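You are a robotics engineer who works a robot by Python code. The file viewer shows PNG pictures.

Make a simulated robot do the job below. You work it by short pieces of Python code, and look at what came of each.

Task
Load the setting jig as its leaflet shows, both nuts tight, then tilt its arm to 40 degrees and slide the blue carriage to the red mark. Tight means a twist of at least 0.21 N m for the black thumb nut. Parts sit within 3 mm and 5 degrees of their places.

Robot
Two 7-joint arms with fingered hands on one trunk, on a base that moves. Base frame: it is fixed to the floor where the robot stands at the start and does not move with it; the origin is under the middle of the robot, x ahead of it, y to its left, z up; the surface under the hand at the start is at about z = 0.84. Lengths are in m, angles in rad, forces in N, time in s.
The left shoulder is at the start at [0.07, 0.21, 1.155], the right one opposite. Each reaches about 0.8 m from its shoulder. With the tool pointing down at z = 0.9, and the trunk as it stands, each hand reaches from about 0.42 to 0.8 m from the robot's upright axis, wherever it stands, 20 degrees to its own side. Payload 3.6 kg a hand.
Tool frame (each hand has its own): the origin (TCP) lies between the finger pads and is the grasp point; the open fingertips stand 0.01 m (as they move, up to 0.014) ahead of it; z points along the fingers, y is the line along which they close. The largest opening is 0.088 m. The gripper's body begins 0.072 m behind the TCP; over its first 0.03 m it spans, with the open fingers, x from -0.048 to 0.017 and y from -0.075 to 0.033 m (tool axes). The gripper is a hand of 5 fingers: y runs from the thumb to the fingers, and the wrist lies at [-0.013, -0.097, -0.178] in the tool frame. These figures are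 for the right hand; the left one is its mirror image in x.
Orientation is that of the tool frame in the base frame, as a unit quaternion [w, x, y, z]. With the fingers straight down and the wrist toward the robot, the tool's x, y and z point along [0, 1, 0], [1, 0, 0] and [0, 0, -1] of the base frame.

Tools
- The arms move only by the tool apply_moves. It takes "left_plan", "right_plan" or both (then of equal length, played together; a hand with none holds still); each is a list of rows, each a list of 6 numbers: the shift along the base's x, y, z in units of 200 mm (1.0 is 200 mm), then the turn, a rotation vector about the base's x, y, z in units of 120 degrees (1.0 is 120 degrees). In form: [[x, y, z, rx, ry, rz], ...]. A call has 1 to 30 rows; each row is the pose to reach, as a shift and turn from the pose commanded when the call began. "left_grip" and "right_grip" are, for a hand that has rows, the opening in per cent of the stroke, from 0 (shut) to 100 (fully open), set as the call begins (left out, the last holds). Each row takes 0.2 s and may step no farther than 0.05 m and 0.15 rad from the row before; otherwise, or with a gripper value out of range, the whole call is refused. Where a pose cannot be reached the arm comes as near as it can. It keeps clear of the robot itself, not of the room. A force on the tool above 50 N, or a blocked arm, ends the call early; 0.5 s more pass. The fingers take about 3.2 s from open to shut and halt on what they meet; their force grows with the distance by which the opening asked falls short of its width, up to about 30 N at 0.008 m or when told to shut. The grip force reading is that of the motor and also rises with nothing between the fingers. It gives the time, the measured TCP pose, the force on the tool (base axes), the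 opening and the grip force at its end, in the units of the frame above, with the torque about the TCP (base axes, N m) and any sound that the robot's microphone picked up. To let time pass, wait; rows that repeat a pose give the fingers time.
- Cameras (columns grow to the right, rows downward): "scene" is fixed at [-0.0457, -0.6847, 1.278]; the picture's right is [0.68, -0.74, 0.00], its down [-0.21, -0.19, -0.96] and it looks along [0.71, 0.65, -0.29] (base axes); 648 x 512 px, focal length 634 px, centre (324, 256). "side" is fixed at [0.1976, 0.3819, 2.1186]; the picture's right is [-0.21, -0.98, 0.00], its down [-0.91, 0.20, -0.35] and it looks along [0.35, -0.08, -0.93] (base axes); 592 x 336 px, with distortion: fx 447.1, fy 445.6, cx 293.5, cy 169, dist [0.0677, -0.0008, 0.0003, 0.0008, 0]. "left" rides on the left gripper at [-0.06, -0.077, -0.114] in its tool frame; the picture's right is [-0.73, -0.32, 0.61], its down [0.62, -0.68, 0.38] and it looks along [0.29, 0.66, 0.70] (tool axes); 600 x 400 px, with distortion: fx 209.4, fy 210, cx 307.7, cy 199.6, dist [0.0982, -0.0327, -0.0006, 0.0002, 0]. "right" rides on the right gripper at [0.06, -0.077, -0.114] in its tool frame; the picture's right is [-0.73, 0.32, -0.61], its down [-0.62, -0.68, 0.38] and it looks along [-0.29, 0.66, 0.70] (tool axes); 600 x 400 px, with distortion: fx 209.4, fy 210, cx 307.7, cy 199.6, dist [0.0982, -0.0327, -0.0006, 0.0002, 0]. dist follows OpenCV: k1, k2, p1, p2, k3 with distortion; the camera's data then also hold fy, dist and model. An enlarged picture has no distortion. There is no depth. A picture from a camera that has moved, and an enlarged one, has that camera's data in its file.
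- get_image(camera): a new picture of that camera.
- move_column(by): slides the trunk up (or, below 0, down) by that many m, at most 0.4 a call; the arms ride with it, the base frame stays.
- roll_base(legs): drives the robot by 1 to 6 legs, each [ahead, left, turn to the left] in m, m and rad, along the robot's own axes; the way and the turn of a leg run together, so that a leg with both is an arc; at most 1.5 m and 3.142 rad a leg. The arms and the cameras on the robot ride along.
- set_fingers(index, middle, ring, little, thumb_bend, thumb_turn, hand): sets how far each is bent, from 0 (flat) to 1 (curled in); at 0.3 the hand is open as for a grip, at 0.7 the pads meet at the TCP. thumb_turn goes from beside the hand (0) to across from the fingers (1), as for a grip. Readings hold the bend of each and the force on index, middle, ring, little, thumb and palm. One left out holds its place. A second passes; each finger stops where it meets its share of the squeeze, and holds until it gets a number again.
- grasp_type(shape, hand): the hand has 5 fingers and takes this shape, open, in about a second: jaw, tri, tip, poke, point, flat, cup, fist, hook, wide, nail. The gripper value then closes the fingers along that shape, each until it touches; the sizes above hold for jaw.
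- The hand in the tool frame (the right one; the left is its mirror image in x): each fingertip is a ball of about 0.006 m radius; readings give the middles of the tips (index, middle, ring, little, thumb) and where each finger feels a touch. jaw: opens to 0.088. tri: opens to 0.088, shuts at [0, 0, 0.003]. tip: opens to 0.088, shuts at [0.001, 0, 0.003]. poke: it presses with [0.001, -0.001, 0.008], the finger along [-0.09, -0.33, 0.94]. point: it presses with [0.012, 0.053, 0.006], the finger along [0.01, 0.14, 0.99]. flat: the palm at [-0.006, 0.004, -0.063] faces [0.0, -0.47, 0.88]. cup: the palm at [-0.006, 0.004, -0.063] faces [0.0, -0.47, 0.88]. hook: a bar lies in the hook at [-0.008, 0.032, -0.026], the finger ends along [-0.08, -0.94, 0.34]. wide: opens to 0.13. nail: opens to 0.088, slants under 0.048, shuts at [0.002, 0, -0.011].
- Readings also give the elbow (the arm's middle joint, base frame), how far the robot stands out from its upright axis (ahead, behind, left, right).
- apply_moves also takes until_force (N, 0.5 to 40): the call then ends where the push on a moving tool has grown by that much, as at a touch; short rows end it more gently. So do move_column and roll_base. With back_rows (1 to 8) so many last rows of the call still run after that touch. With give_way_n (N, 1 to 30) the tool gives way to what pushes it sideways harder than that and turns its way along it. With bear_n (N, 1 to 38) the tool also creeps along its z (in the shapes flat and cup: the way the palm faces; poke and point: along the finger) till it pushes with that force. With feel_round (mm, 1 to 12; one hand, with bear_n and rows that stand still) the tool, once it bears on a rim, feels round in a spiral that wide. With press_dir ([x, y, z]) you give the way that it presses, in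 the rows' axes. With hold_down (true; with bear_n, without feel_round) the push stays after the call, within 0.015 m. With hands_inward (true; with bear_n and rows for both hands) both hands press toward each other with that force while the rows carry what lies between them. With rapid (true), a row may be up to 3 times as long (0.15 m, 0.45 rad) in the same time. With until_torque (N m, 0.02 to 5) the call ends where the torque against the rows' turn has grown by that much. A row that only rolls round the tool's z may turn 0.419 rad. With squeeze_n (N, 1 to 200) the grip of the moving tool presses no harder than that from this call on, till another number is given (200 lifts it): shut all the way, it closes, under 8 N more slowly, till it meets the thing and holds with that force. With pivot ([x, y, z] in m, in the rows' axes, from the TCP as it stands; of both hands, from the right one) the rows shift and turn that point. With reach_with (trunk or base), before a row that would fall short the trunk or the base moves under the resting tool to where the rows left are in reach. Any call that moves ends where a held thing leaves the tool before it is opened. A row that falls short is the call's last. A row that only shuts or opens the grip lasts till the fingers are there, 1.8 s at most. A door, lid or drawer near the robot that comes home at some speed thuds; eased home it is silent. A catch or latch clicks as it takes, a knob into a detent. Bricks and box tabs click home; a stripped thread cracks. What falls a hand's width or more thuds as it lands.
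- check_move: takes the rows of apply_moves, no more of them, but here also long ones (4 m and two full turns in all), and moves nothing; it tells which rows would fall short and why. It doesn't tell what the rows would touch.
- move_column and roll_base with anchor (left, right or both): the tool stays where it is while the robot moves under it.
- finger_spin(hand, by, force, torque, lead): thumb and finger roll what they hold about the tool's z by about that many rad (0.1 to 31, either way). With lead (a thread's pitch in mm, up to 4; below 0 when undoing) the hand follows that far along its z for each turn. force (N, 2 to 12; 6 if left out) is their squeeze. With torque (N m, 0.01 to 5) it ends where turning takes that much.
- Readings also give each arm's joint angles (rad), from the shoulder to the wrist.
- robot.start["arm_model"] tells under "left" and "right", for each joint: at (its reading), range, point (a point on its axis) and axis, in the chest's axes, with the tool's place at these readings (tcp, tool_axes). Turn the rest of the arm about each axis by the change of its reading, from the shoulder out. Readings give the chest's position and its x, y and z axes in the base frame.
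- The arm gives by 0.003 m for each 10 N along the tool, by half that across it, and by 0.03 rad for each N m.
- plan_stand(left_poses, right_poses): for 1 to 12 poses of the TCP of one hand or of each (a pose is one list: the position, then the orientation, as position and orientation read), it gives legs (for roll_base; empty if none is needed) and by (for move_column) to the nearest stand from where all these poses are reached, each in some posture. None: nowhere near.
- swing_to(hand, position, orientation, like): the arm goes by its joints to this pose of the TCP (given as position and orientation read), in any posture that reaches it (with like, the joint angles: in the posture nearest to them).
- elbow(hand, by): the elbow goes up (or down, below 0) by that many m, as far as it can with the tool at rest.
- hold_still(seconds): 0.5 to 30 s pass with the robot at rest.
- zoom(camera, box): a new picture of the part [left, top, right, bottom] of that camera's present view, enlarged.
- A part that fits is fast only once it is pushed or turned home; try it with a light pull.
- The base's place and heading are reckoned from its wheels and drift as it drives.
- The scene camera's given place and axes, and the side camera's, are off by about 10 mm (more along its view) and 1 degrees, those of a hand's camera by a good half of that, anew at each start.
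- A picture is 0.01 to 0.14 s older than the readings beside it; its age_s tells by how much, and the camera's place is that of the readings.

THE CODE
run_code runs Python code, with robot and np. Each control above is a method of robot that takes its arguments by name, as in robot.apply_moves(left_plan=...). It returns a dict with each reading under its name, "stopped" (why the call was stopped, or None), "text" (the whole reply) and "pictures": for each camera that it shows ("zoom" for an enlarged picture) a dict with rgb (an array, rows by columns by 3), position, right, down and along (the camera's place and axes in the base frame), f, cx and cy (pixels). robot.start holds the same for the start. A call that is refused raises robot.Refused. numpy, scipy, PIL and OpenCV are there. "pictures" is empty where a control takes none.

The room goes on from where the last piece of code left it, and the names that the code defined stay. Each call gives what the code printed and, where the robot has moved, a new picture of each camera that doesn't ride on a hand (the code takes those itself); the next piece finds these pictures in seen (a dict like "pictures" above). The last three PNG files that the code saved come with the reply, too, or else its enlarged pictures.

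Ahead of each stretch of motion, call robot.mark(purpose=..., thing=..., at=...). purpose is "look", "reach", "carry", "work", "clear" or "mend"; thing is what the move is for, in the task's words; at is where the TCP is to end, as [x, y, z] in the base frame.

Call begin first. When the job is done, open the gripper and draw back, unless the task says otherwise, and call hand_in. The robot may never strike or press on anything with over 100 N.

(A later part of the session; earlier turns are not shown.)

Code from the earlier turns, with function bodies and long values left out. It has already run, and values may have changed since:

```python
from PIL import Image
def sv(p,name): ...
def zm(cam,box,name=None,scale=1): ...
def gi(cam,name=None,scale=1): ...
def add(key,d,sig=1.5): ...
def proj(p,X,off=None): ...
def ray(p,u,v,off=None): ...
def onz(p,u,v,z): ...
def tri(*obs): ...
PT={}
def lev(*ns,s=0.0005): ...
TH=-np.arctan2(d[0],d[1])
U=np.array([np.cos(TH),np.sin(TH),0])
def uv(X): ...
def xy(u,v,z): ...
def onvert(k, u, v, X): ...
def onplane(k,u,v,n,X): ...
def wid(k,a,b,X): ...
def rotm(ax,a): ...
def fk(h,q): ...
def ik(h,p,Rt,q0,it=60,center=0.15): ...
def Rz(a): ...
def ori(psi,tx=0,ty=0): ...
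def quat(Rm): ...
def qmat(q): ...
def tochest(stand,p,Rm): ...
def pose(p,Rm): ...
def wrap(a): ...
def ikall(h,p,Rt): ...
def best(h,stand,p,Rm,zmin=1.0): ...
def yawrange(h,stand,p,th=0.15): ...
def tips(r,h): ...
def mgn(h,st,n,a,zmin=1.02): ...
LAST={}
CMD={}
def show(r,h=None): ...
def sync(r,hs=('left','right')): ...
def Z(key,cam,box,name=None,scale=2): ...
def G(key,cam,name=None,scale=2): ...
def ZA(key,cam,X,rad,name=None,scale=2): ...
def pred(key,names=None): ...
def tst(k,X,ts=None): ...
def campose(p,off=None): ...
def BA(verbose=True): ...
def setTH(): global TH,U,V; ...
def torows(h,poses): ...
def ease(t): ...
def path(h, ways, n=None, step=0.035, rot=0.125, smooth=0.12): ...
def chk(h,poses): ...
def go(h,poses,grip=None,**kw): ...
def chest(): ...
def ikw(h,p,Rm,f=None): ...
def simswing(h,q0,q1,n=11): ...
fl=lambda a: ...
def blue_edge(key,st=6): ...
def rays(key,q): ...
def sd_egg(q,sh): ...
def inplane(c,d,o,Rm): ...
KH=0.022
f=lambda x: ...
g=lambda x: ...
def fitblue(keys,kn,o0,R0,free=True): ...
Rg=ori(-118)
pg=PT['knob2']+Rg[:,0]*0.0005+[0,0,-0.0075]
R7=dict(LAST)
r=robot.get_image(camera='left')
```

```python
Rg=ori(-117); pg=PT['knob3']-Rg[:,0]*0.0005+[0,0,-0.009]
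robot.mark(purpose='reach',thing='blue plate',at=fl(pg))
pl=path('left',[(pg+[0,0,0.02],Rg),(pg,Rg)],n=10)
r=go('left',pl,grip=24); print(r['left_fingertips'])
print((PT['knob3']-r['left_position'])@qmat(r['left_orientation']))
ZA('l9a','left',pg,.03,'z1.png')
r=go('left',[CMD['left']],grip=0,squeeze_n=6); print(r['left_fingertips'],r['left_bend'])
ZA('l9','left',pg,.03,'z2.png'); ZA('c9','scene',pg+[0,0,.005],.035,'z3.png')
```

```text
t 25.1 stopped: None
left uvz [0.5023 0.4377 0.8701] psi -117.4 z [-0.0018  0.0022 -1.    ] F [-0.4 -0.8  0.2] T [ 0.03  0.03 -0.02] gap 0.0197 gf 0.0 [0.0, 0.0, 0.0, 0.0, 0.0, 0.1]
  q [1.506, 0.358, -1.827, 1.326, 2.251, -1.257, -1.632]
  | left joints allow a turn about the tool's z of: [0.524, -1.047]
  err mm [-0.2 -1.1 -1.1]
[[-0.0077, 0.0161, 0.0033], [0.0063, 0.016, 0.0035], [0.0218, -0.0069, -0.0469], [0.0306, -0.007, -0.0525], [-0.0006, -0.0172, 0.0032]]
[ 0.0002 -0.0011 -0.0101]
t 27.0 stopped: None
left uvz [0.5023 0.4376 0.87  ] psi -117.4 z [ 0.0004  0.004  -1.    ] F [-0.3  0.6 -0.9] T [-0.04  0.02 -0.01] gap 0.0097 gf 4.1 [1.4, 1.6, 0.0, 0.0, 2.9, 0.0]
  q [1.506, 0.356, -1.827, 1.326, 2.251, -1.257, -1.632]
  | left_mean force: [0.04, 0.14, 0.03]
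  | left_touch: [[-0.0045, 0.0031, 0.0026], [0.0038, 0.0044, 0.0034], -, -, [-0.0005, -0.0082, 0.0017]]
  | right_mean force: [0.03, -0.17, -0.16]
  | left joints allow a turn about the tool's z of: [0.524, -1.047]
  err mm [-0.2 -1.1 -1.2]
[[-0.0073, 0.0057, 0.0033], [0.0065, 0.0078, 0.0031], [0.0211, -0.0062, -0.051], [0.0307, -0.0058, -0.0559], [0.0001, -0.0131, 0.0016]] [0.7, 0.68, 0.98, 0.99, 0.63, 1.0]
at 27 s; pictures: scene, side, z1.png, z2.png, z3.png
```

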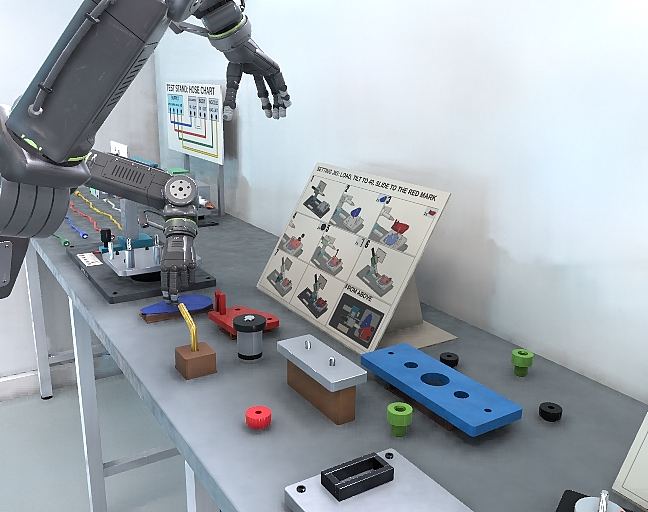

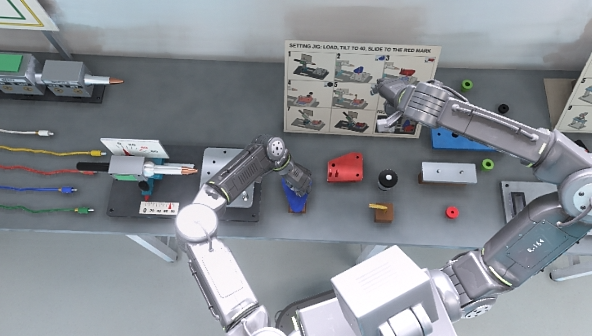

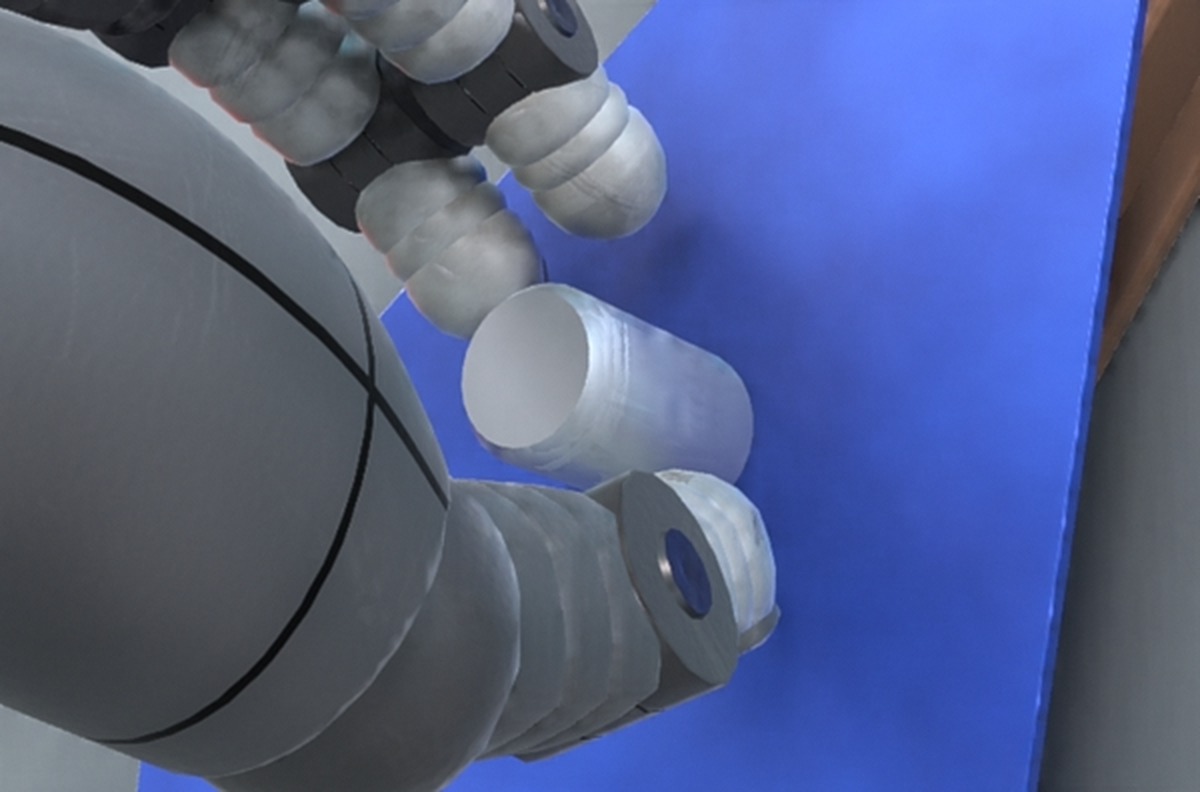

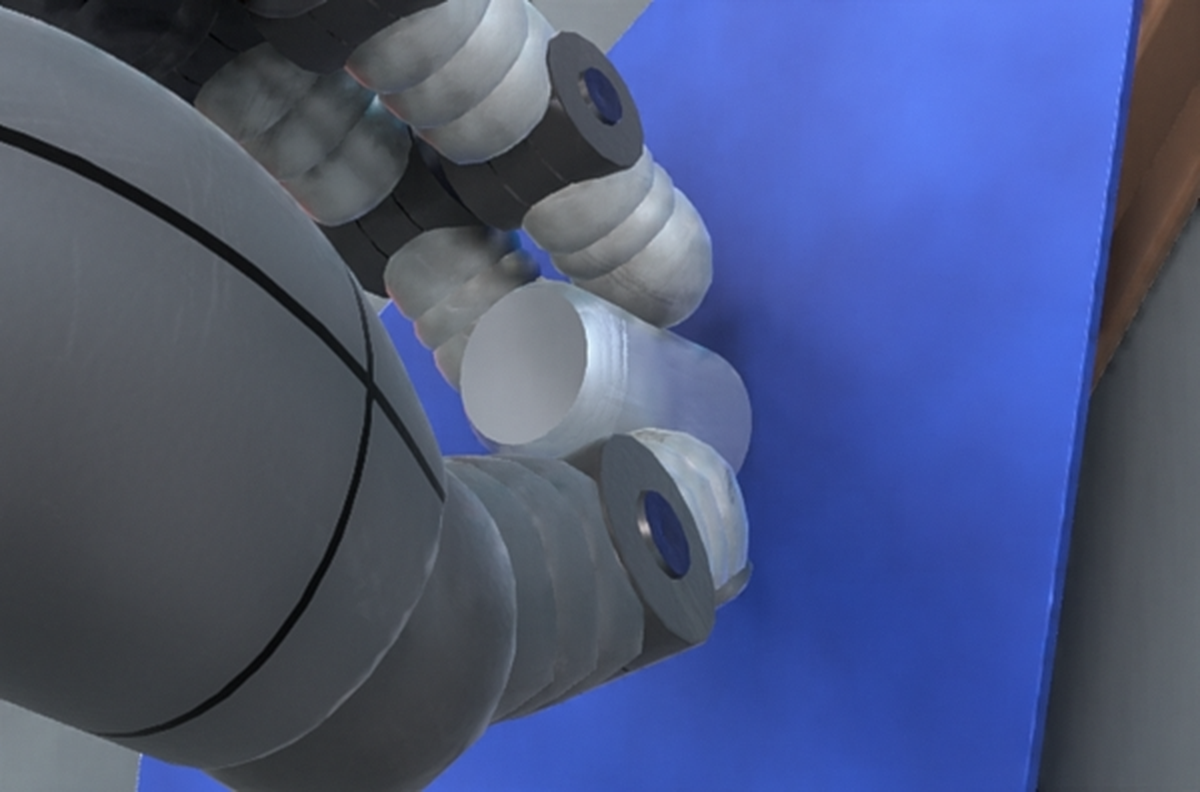

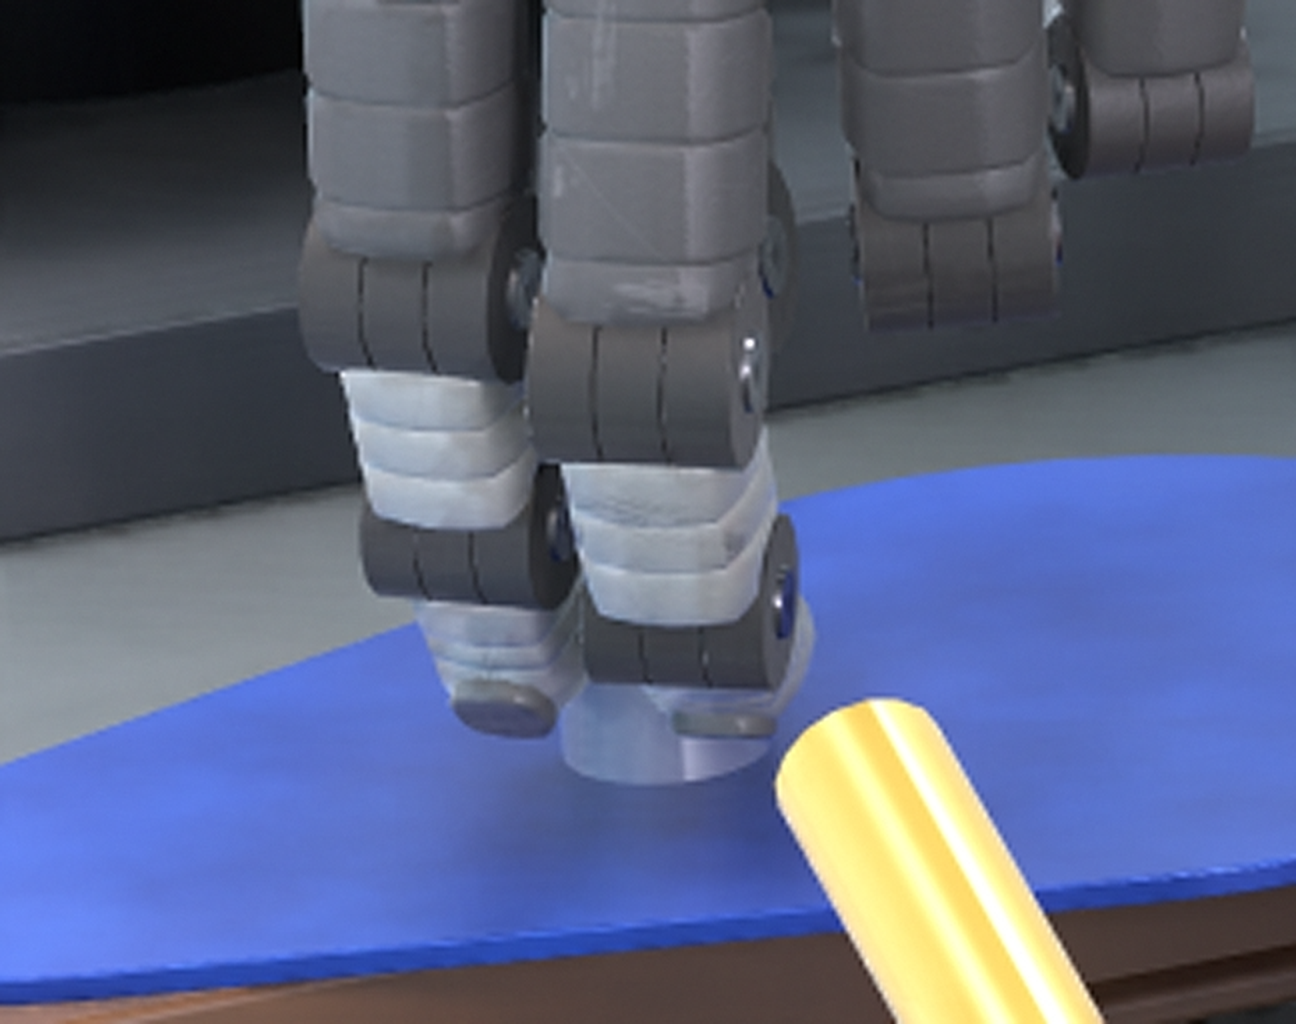

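```python
robot.mark(purpose='carry',thing='blue plate',at=fl(xy(.532,.654,.917)))
r=go('left',[(pg+[0,0,d],Rg) for d in(0.001,0.003,0.005,0.005,0.005)]); print(r['left_fingertips'],r['left_bend'])
ZA('l10','left',pg+[0,0,.005],.03,'z1.png'); ZA('c10','scene',pg+[0,0,.005]+U*.005,.06,'z2.png')
```

```text
t 28.2 stopped: None
left uvz [0.5011 0.4379 0.8751] psi -117.4 z [ 0.0004  0.004  -1.    ] F [ 0.5 -0.3 -1.7] T [-0.02 -0.03 -0.04] gap 0.008 gf 3.6 [1.5, 2.7, 0.0, 0.1, 3.5, 0.1]
  q [1.515, 0.363, -1.822, 1.337, 2.251, -1.262, -1.623]
  | left_mean force: [0.13, -0.25, -1.53]
  | left_touch: [[-0.0035, 0.0029, 0.0032], [0.0048, 0.0038, 0.0033], -, -, [-0.0002, -0.0084, 0.0017]]
  | right_mean force: [0.24, -0.17, 0.33]
  | left joints allow a turn about the tool's z of: [0.524, -1.047]
  err mm [-1.4 -0.9 -1.1]
[[-0.0065, 0.007, 0.0027], [0.0065, 0.0078, 0.0031], [0.0208, -0.0043, -0.0532], [0.031, -0.0052, -0.0571], [0.0001, -0.0131, 0.0016]] [0.7, 0.68, 1.0, 1.0, 0.64, 1.0]
at 28 s; pictures: scene, side, z1.png, z2.png
```

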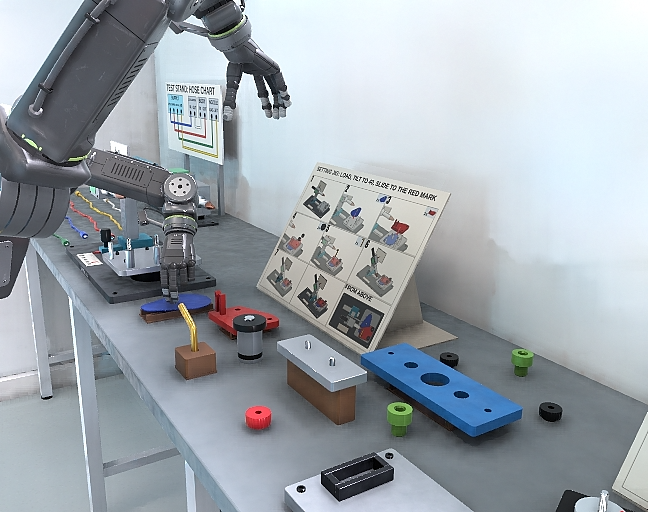

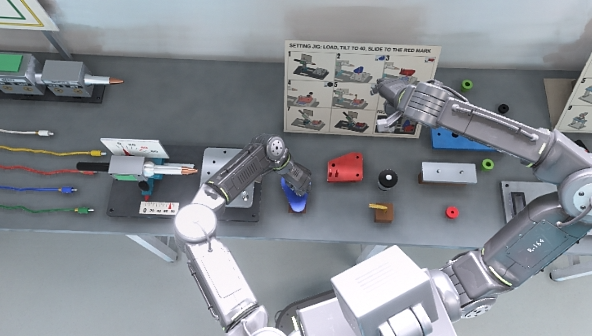

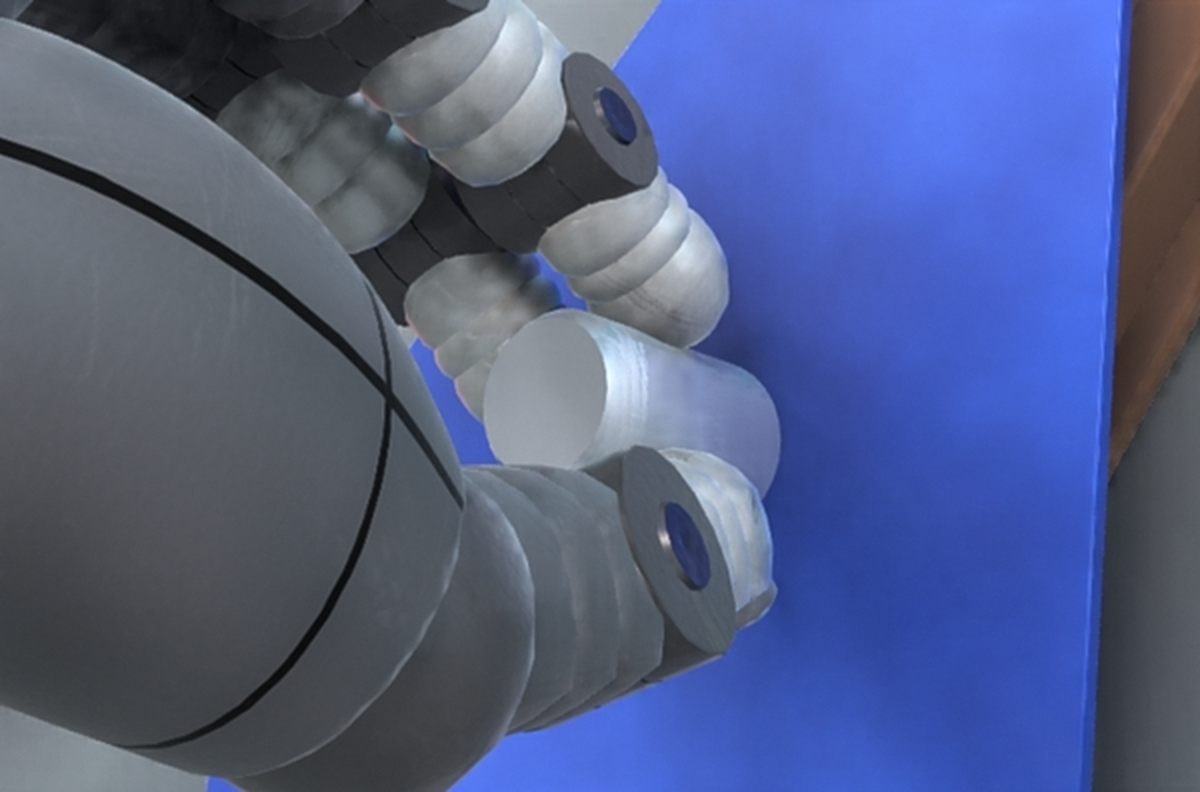

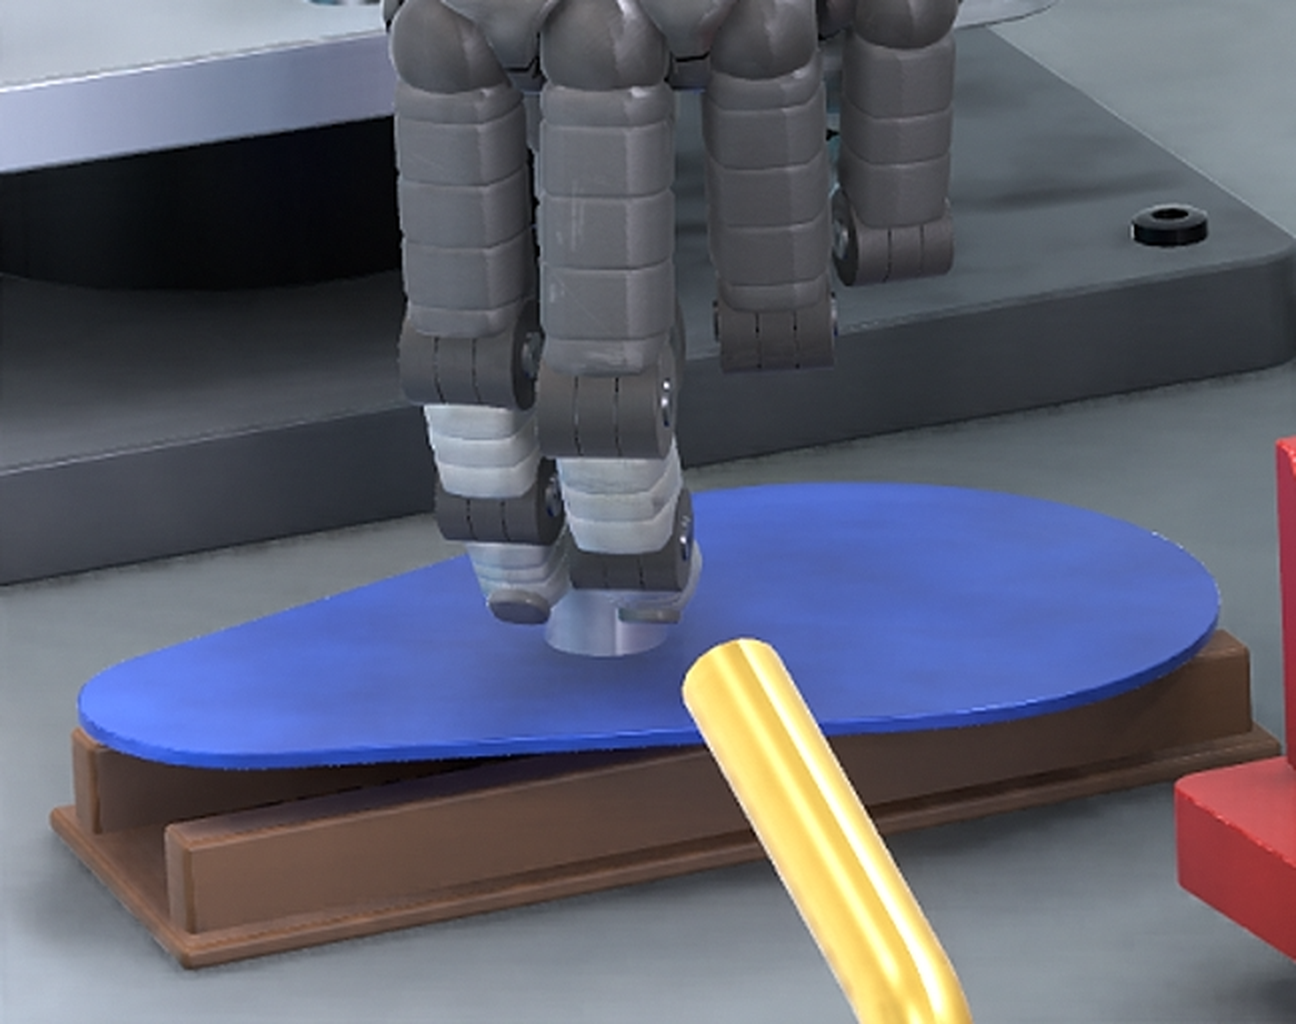

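```python
robot.mark(purpose='mend',thing='blue plate',at=fl(pg))
r=go('left',[(pg+[0,0,d],Rg) for d in(0.002,0.0,-0.0005)]); print(r['left_fingertips'])
r=go('left',[CMD['left']]*3,grip=0,squeeze_n=14); print(r['left_fingertips'],r['left_bend'])
ZA('l11','left',pg,.03,'z1.png'); ZA('c11','scene',pg+[0,0,.005]+U*.005,.06,'z2.png')
```

```text
t 29.1 stopped: None
left uvz [0.5015 0.4398 0.8714] psi -117.4 z [ 0.0004  0.004  -1.    ] F [-0.2 -0.1  0.3] T [0.05 0.   0.02] gap 0.0077 gf 4.4 [1.3, 2.9, 0.0, 0.0, 3.5, 0.0]
  q [1.504, 0.363, -1.822, 1.332, 2.246, -1.258, -1.628]
  | left_touch: [[-0.0038, 0.0027, 0.0031], [0.0048, 0.0056, 0.0035], -, -, [-0.0001, -0.0081, 0.0019]]
  | left joints allow a turn about the tool's z of: [0.524, -1.047]
  err mm [-1.   1.   0.7]
[[-0.0078, 0.0057, 0.0032], [0.0065, 0.0078, 0.0031], [0.0208, -0.0043, -0.0532], [0.031, -0.0052, -0.0571], [0.0001, -0.0131, 0.0016]]
t 29.8 stopped: None
left uvz [0.5013 0.4398 0.8692] psi -117.4 z [ 0.0004  0.004  -1.    ] F [ 1.1  0.  -0.8] T [ 0.   -0.01 -0.01] gap 0.0072 gf 9.6 [3.4, 4.9, 0.0, 0.0, 8.2, 0.1]
  q [1.504, 0.363, -1.822, 1.332, 2.246, -1.258, -1.63]
  | left_mean force: [0.39, -0.44, 0.15]
  | left_touch: [[-0.0045, 0.0034, 0.0027], [0.0044, 0.0049, 0.0033], -, -, [-0.0003, -0.0085, 0.0014]]
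  | right_mean force: [0.01, -0.04, 0.24]
  | left joints allow a turn about the tool's z of: [0.524, -1.047]
  err mm [-1.2  1.1 -1.5]
[[-0.0078, 0.0057, 0.0032], [0.0065, 0.0078, 0.0031], [0.0213, -0.0049, -0.0539], [0.0311, -0.0047, -0.0589], [0.0002, -0.0121, 0.002]] [0.7, 0.69, 1.0, 1.0, 0.64, 1.0]
at 30 s; pictures: scene, side, z1.png, z2.png
```

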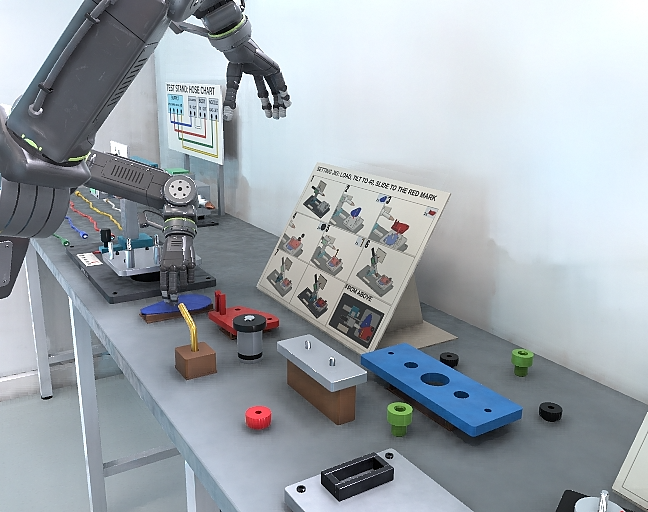

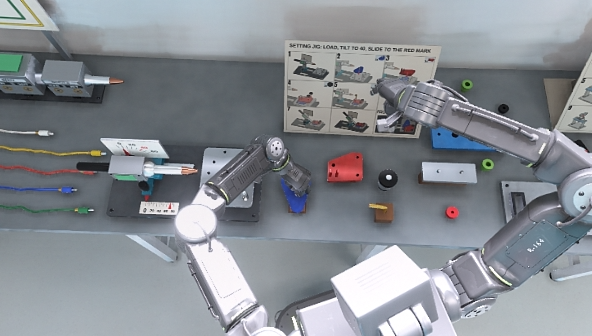

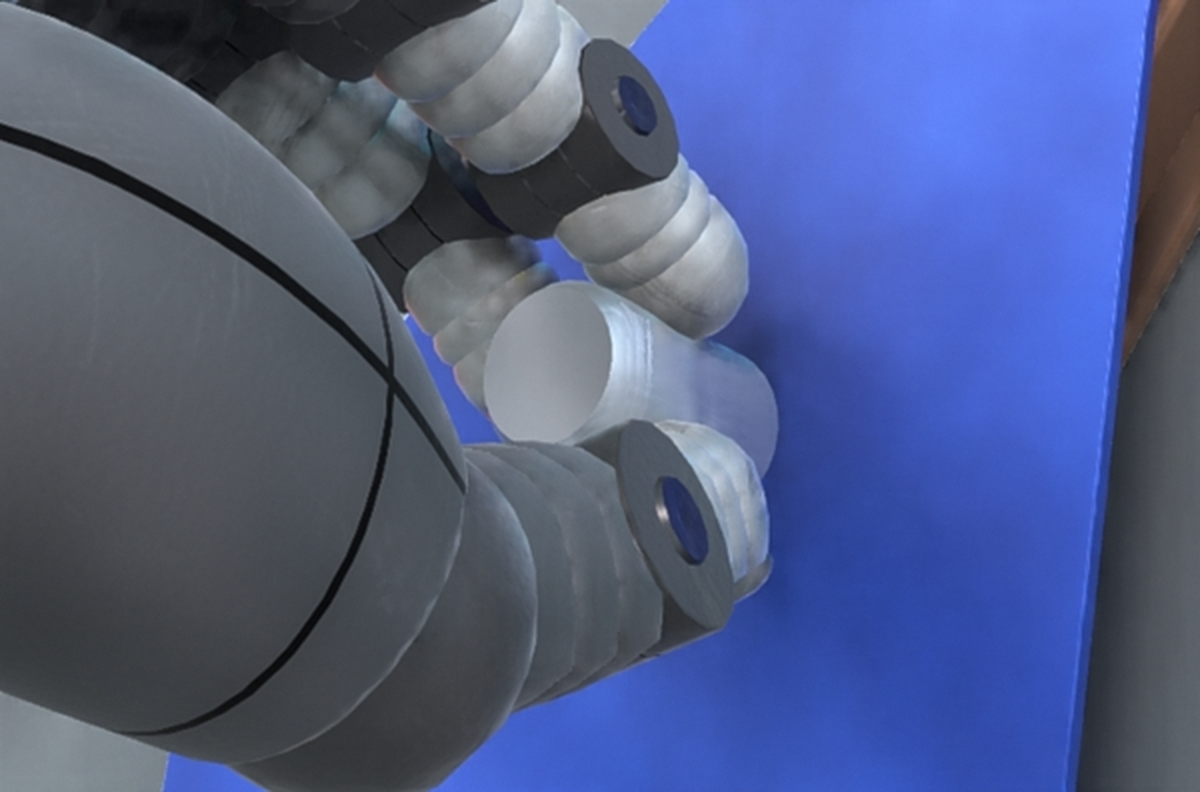

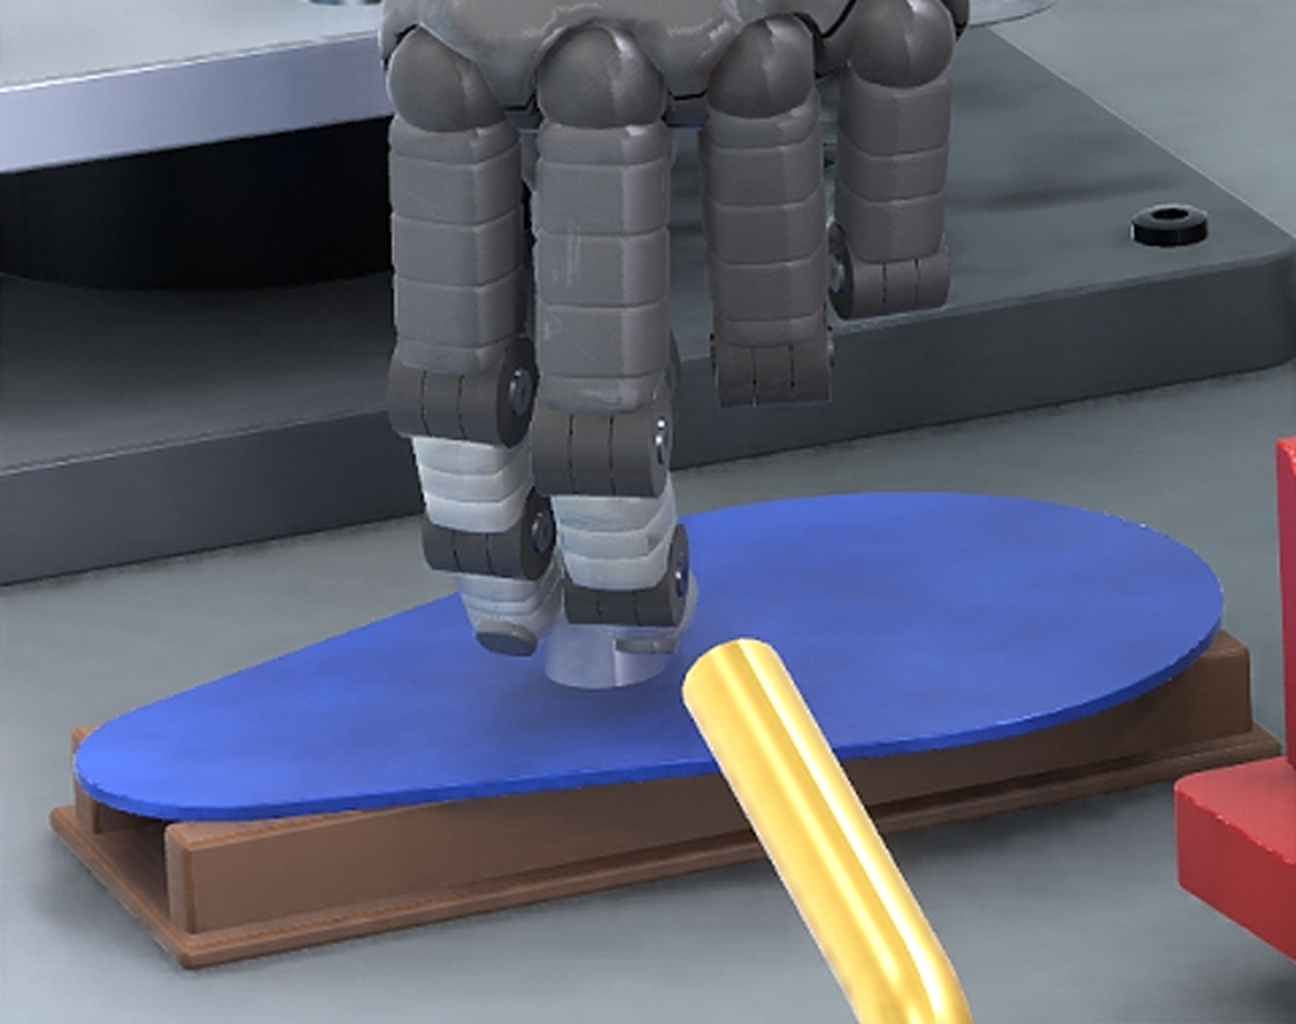

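```python
robot.mark(purpose='carry',thing='blue plate',at=fl(xy(.532,.654,.917)))
r=go('left',[(pg+[0,0,d],Rg) for d in(0.001,0.004,0.008,0.012,0.012,0.012)]); print(r['left_fingertips'],r['left_bend'])
ZA('l12','left',pg+[0,0,.005],.08,'z1.png'); ZA('c12','scene',pg+[0,0,.005]+U*.005,.06,'z2.png'); ZA('r12','right',pg+U*0.005,.07)
o,Rb=fitblue(['l12','r12','c12'],[],PT['knob3']-[0,0,KH-0.011],Rz(TH+np.pi))
```

```text
t 31.4 stopped: None
left uvz [0.5023 0.4383 0.8837] psi -117.4 z [-0.0018  0.0022 -1.    ] F [-0.3  0.3 -1.7] T [0.02 0.01 0.  ] gap 0.0055 gf 14.3 [7.8, 10.5, 0.1, 0.1, 11.7, 0.0]
  q [1.522, 0.367, -1.808, 1.344, 2.25, -1.274, -1.609]
  | left_mean force: [-0.09, 0.2, -1.34]
  | left_touch: [[-0.0042, 0.0041, 0.0022], [0.0055, 0.0055, 0.003], -, -, [0.0001, -0.0072, 0.0019]]
  | right_mean force: [0.01, 0.08, 0.35]
  | left joints allow a turn about the tool's z of: [0.524, -1.047]
  err mm [-0.2 -0.5  0.5]
[[-0.007, 0.0064, 0.0033], [0.007, 0.0088, 0.0035], [0.0204, -0.003, -0.0554], [0.031, -0.0044, -0.0592], [0.0, -0.0107, 0.002]] [0.69, 0.68, 1.0, 1.0, 0.65, 1.0]
plate [0.5024 0.4384 0.869 ] yaw -171.29392195476356 normal [ 0.0601 -0.102   0.993 ] med 0.6786073900595518
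at 31 s; pictures: scene, side, z1.png, z2.png
```

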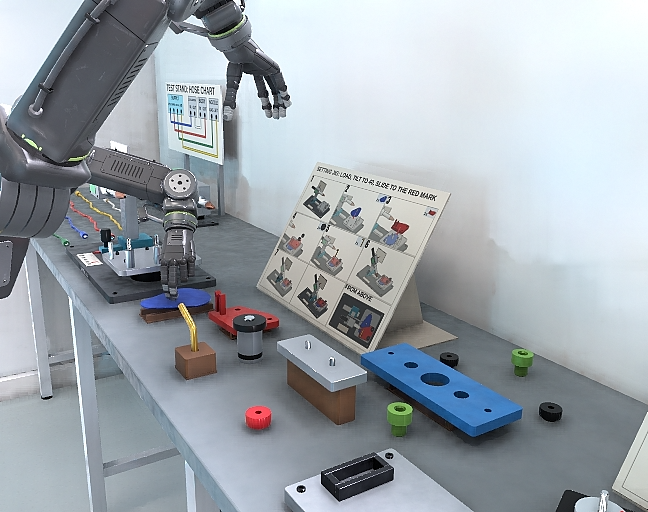

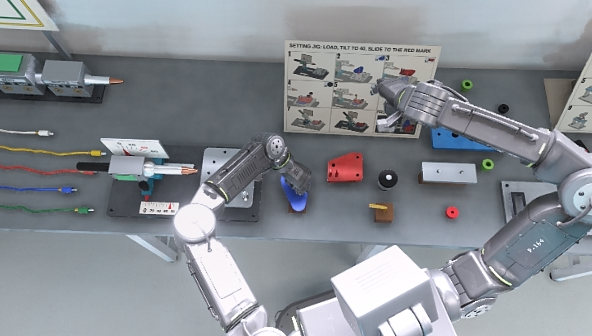

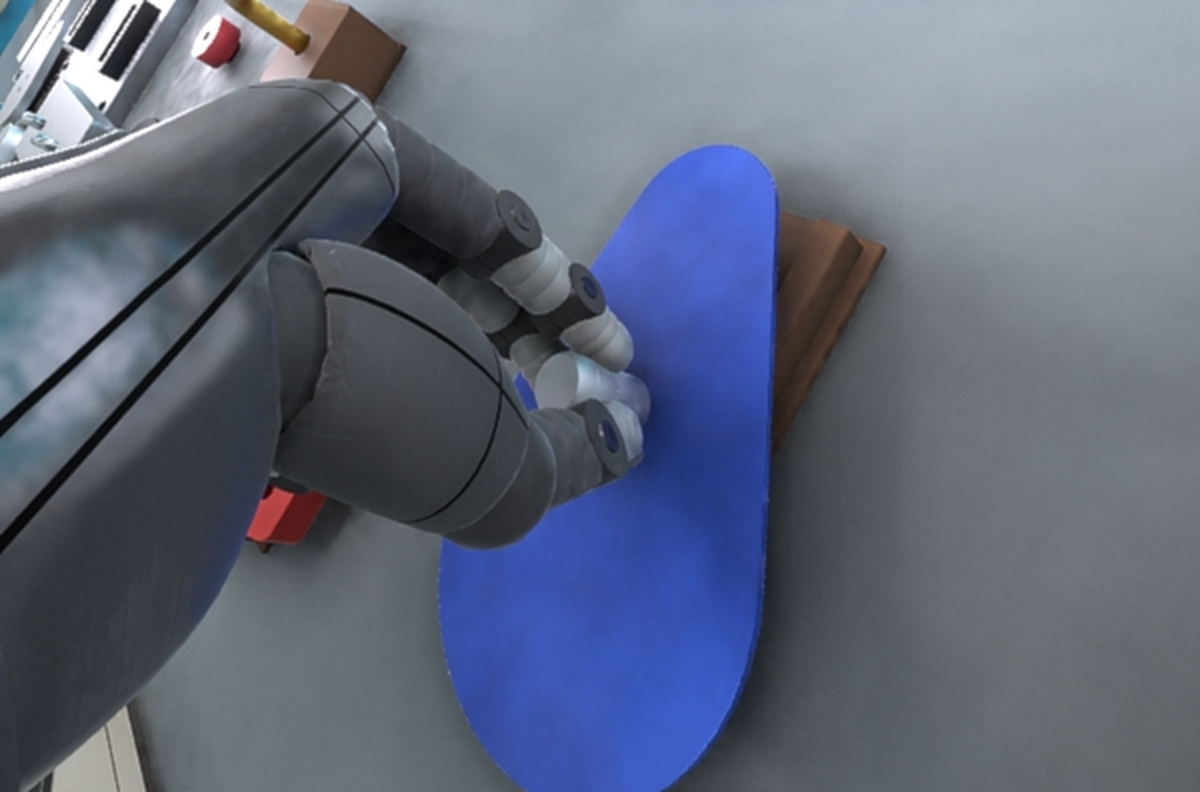

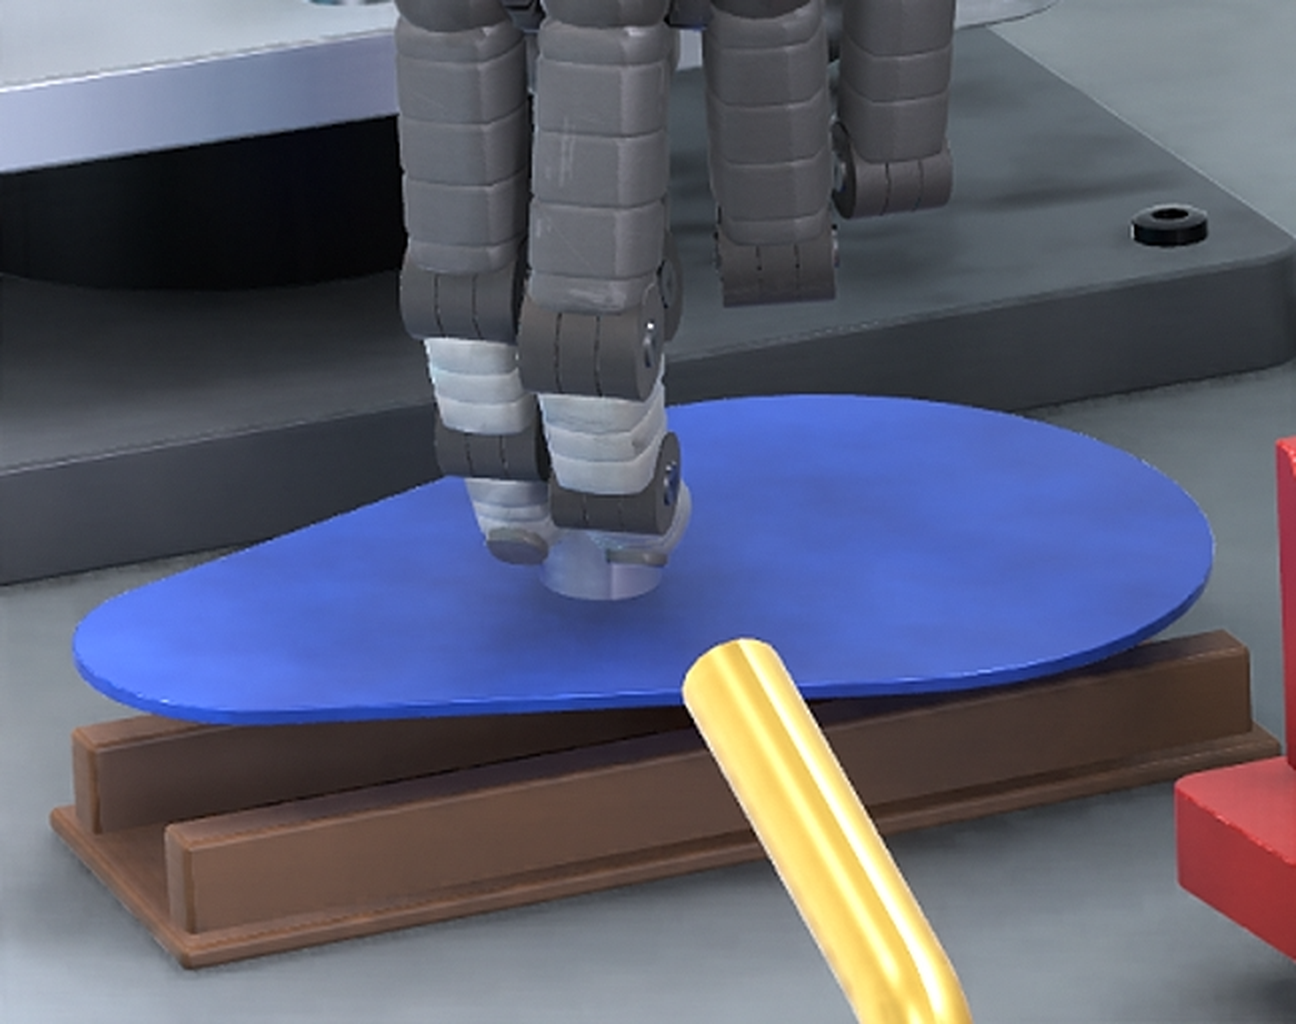

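```python
r=robot.hold_still(seconds=2); show(r,'left'); print(r['left_fingertips'])
ZA('l13','left',pg+[0,0,.005],.08,'z1.png'); ZA('c13','scene',pg+[0,0,.005]+U*.005,.06,'z2.png'); ZA('r13','right',pg+U*0.005,.07)
o,Rb=fitblue(['l13','r13','c13'],[],o,Rb)
```

```text
t 33.4 stopped: None
left uvz [0.5024 0.4384 0.8838] psi -117.4 z [ 0.0004  0.004  -1.    ] F [ 0.1  0.1 -1. ] T [ 0.   -0.01  0.01] gap 0.006 gf 13.9 [8.4, 10.9, 0.0, 0.0, 12.1, 0.0]
  q [1.522, 0.367, -1.808, 1.344, 2.25, -1.274, -1.611]
  | left_mean force: [-0.04, -0.11, -1.63]
  | left_touch: [[-0.0034, 0.0039, 0.0038], [0.0061, 0.0049, 0.0029], -, -, [0.0008, -0.0073, 0.0015]]
  | right_mean force: [-0.15, -0.07, -0.03]
[[-0.007, 0.0064, 0.0033], [0.0077, 0.0077, 0.0038], [0.0204, -0.003, -0.0554], [0.031, -0.0044, -0.0592], [0.0, -0.0107, 0.002]]
plate [0.5029 0.4381 0.8695] yaw -170.07301231392907 normal [ 0.0513 -0.0963  0.994 ] med 0.6224566593153562
at 33 s; pictures: scene, side, z1.png, z2.png
```

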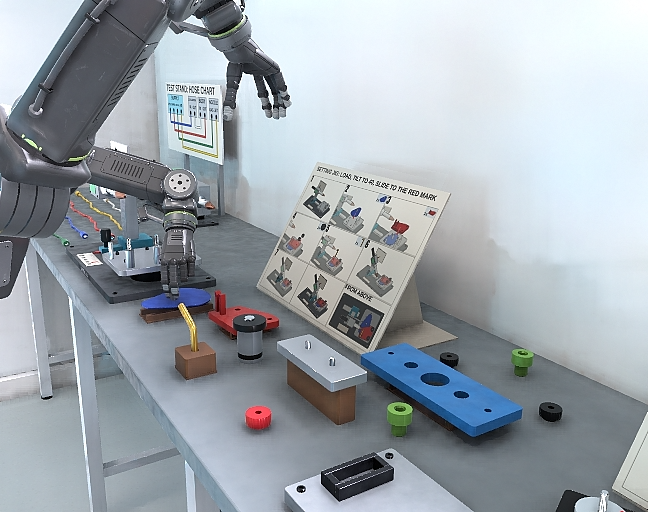

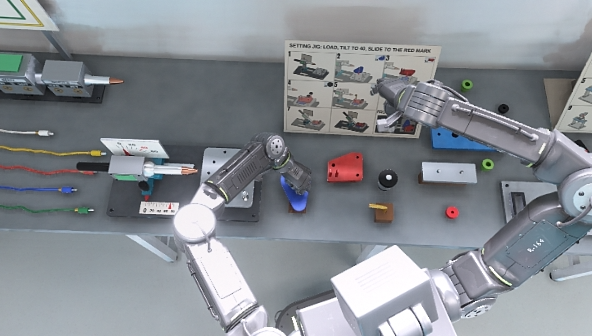

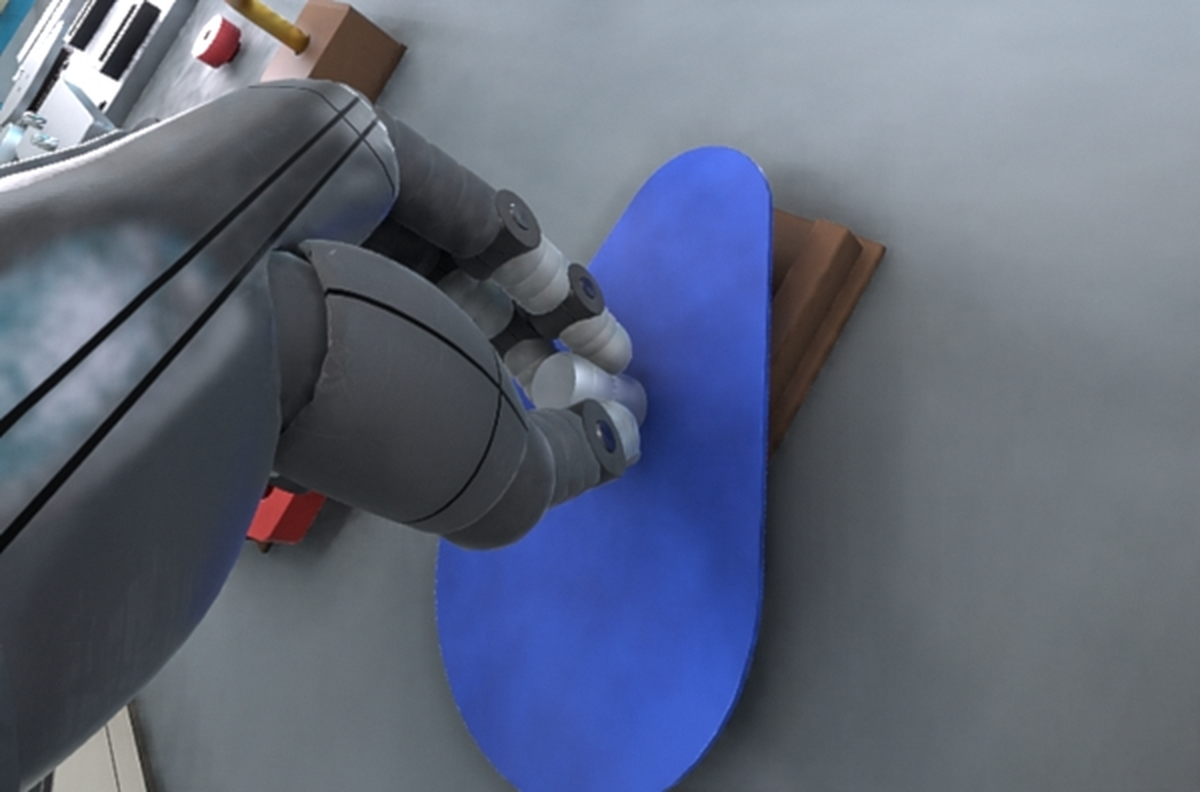

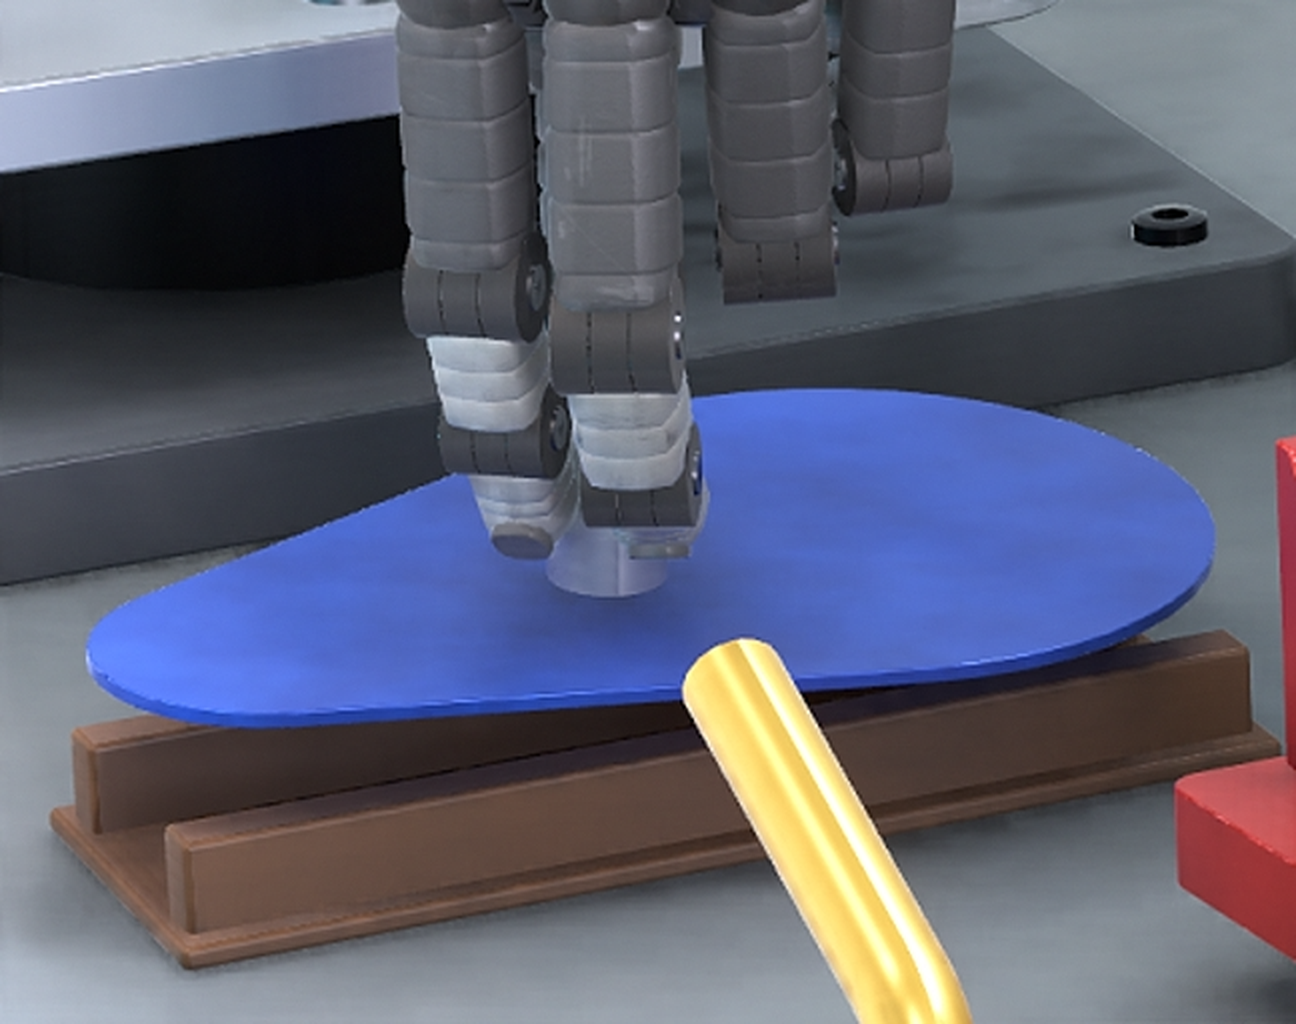

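```python
def strip(cam,X,rad,n,name,dt=0):
    ims=[]
    for i in range(n):
        if dt: r=robot.hold_still(seconds=dt); LAST.update(r); print(r['time'],r['left_finger forces'],r.get('left_touch'),r['left_finger_gap'])
        p=ZA('_s',cam,X,rad); ims.append(p['rgb'].astype(np.uint8))
    h=(n+1)//2; Image.fromarray(np.vstack([np.hstack(ims[:h]),np.hstack(ims[h:])])).save(name)
strip('scene',pg+[0,0,.018],.028,4,'z1.png',dt=0.5)
```

```text
33.9 [8.4, 10.9, 0.1, 0.0, 12.1, 0.0] [[-0.0041, 0.0034, 0.003], [0.0053, 0.0044, 0.003], None, None, [0.0003, -0.0077, 0.0021]] 0.006
34.4 [5.4, 9.6, 0.1, 0.0, 11.5, 0.0] [[-0.0039, 0.004, 0.0031], [0.006, 0.0053, 0.0031], None, None, [0.0013, -0.0071, 0.0021]] 0.0055
34.9 [6.5, 11.4, 0.0, 0.1, 12.1, 0.0] [[-0.005, 0.0034, 0.0042], [0.0047, 0.0055, 0.0028], None, None, [0.0012, -0.0069, 0.002]] 0.0048
35.4 [6.5, 11.4, 0.1, 0.1, 12.1, 0.0] [[-0.0049, 0.0031, 0.0043], [0.0051, 0.0049, 0.0038], None, None, [0.0013, -0.0069, 0.0014]] 0.0048
at 35 s; pictures: scene, side, z1.png
```

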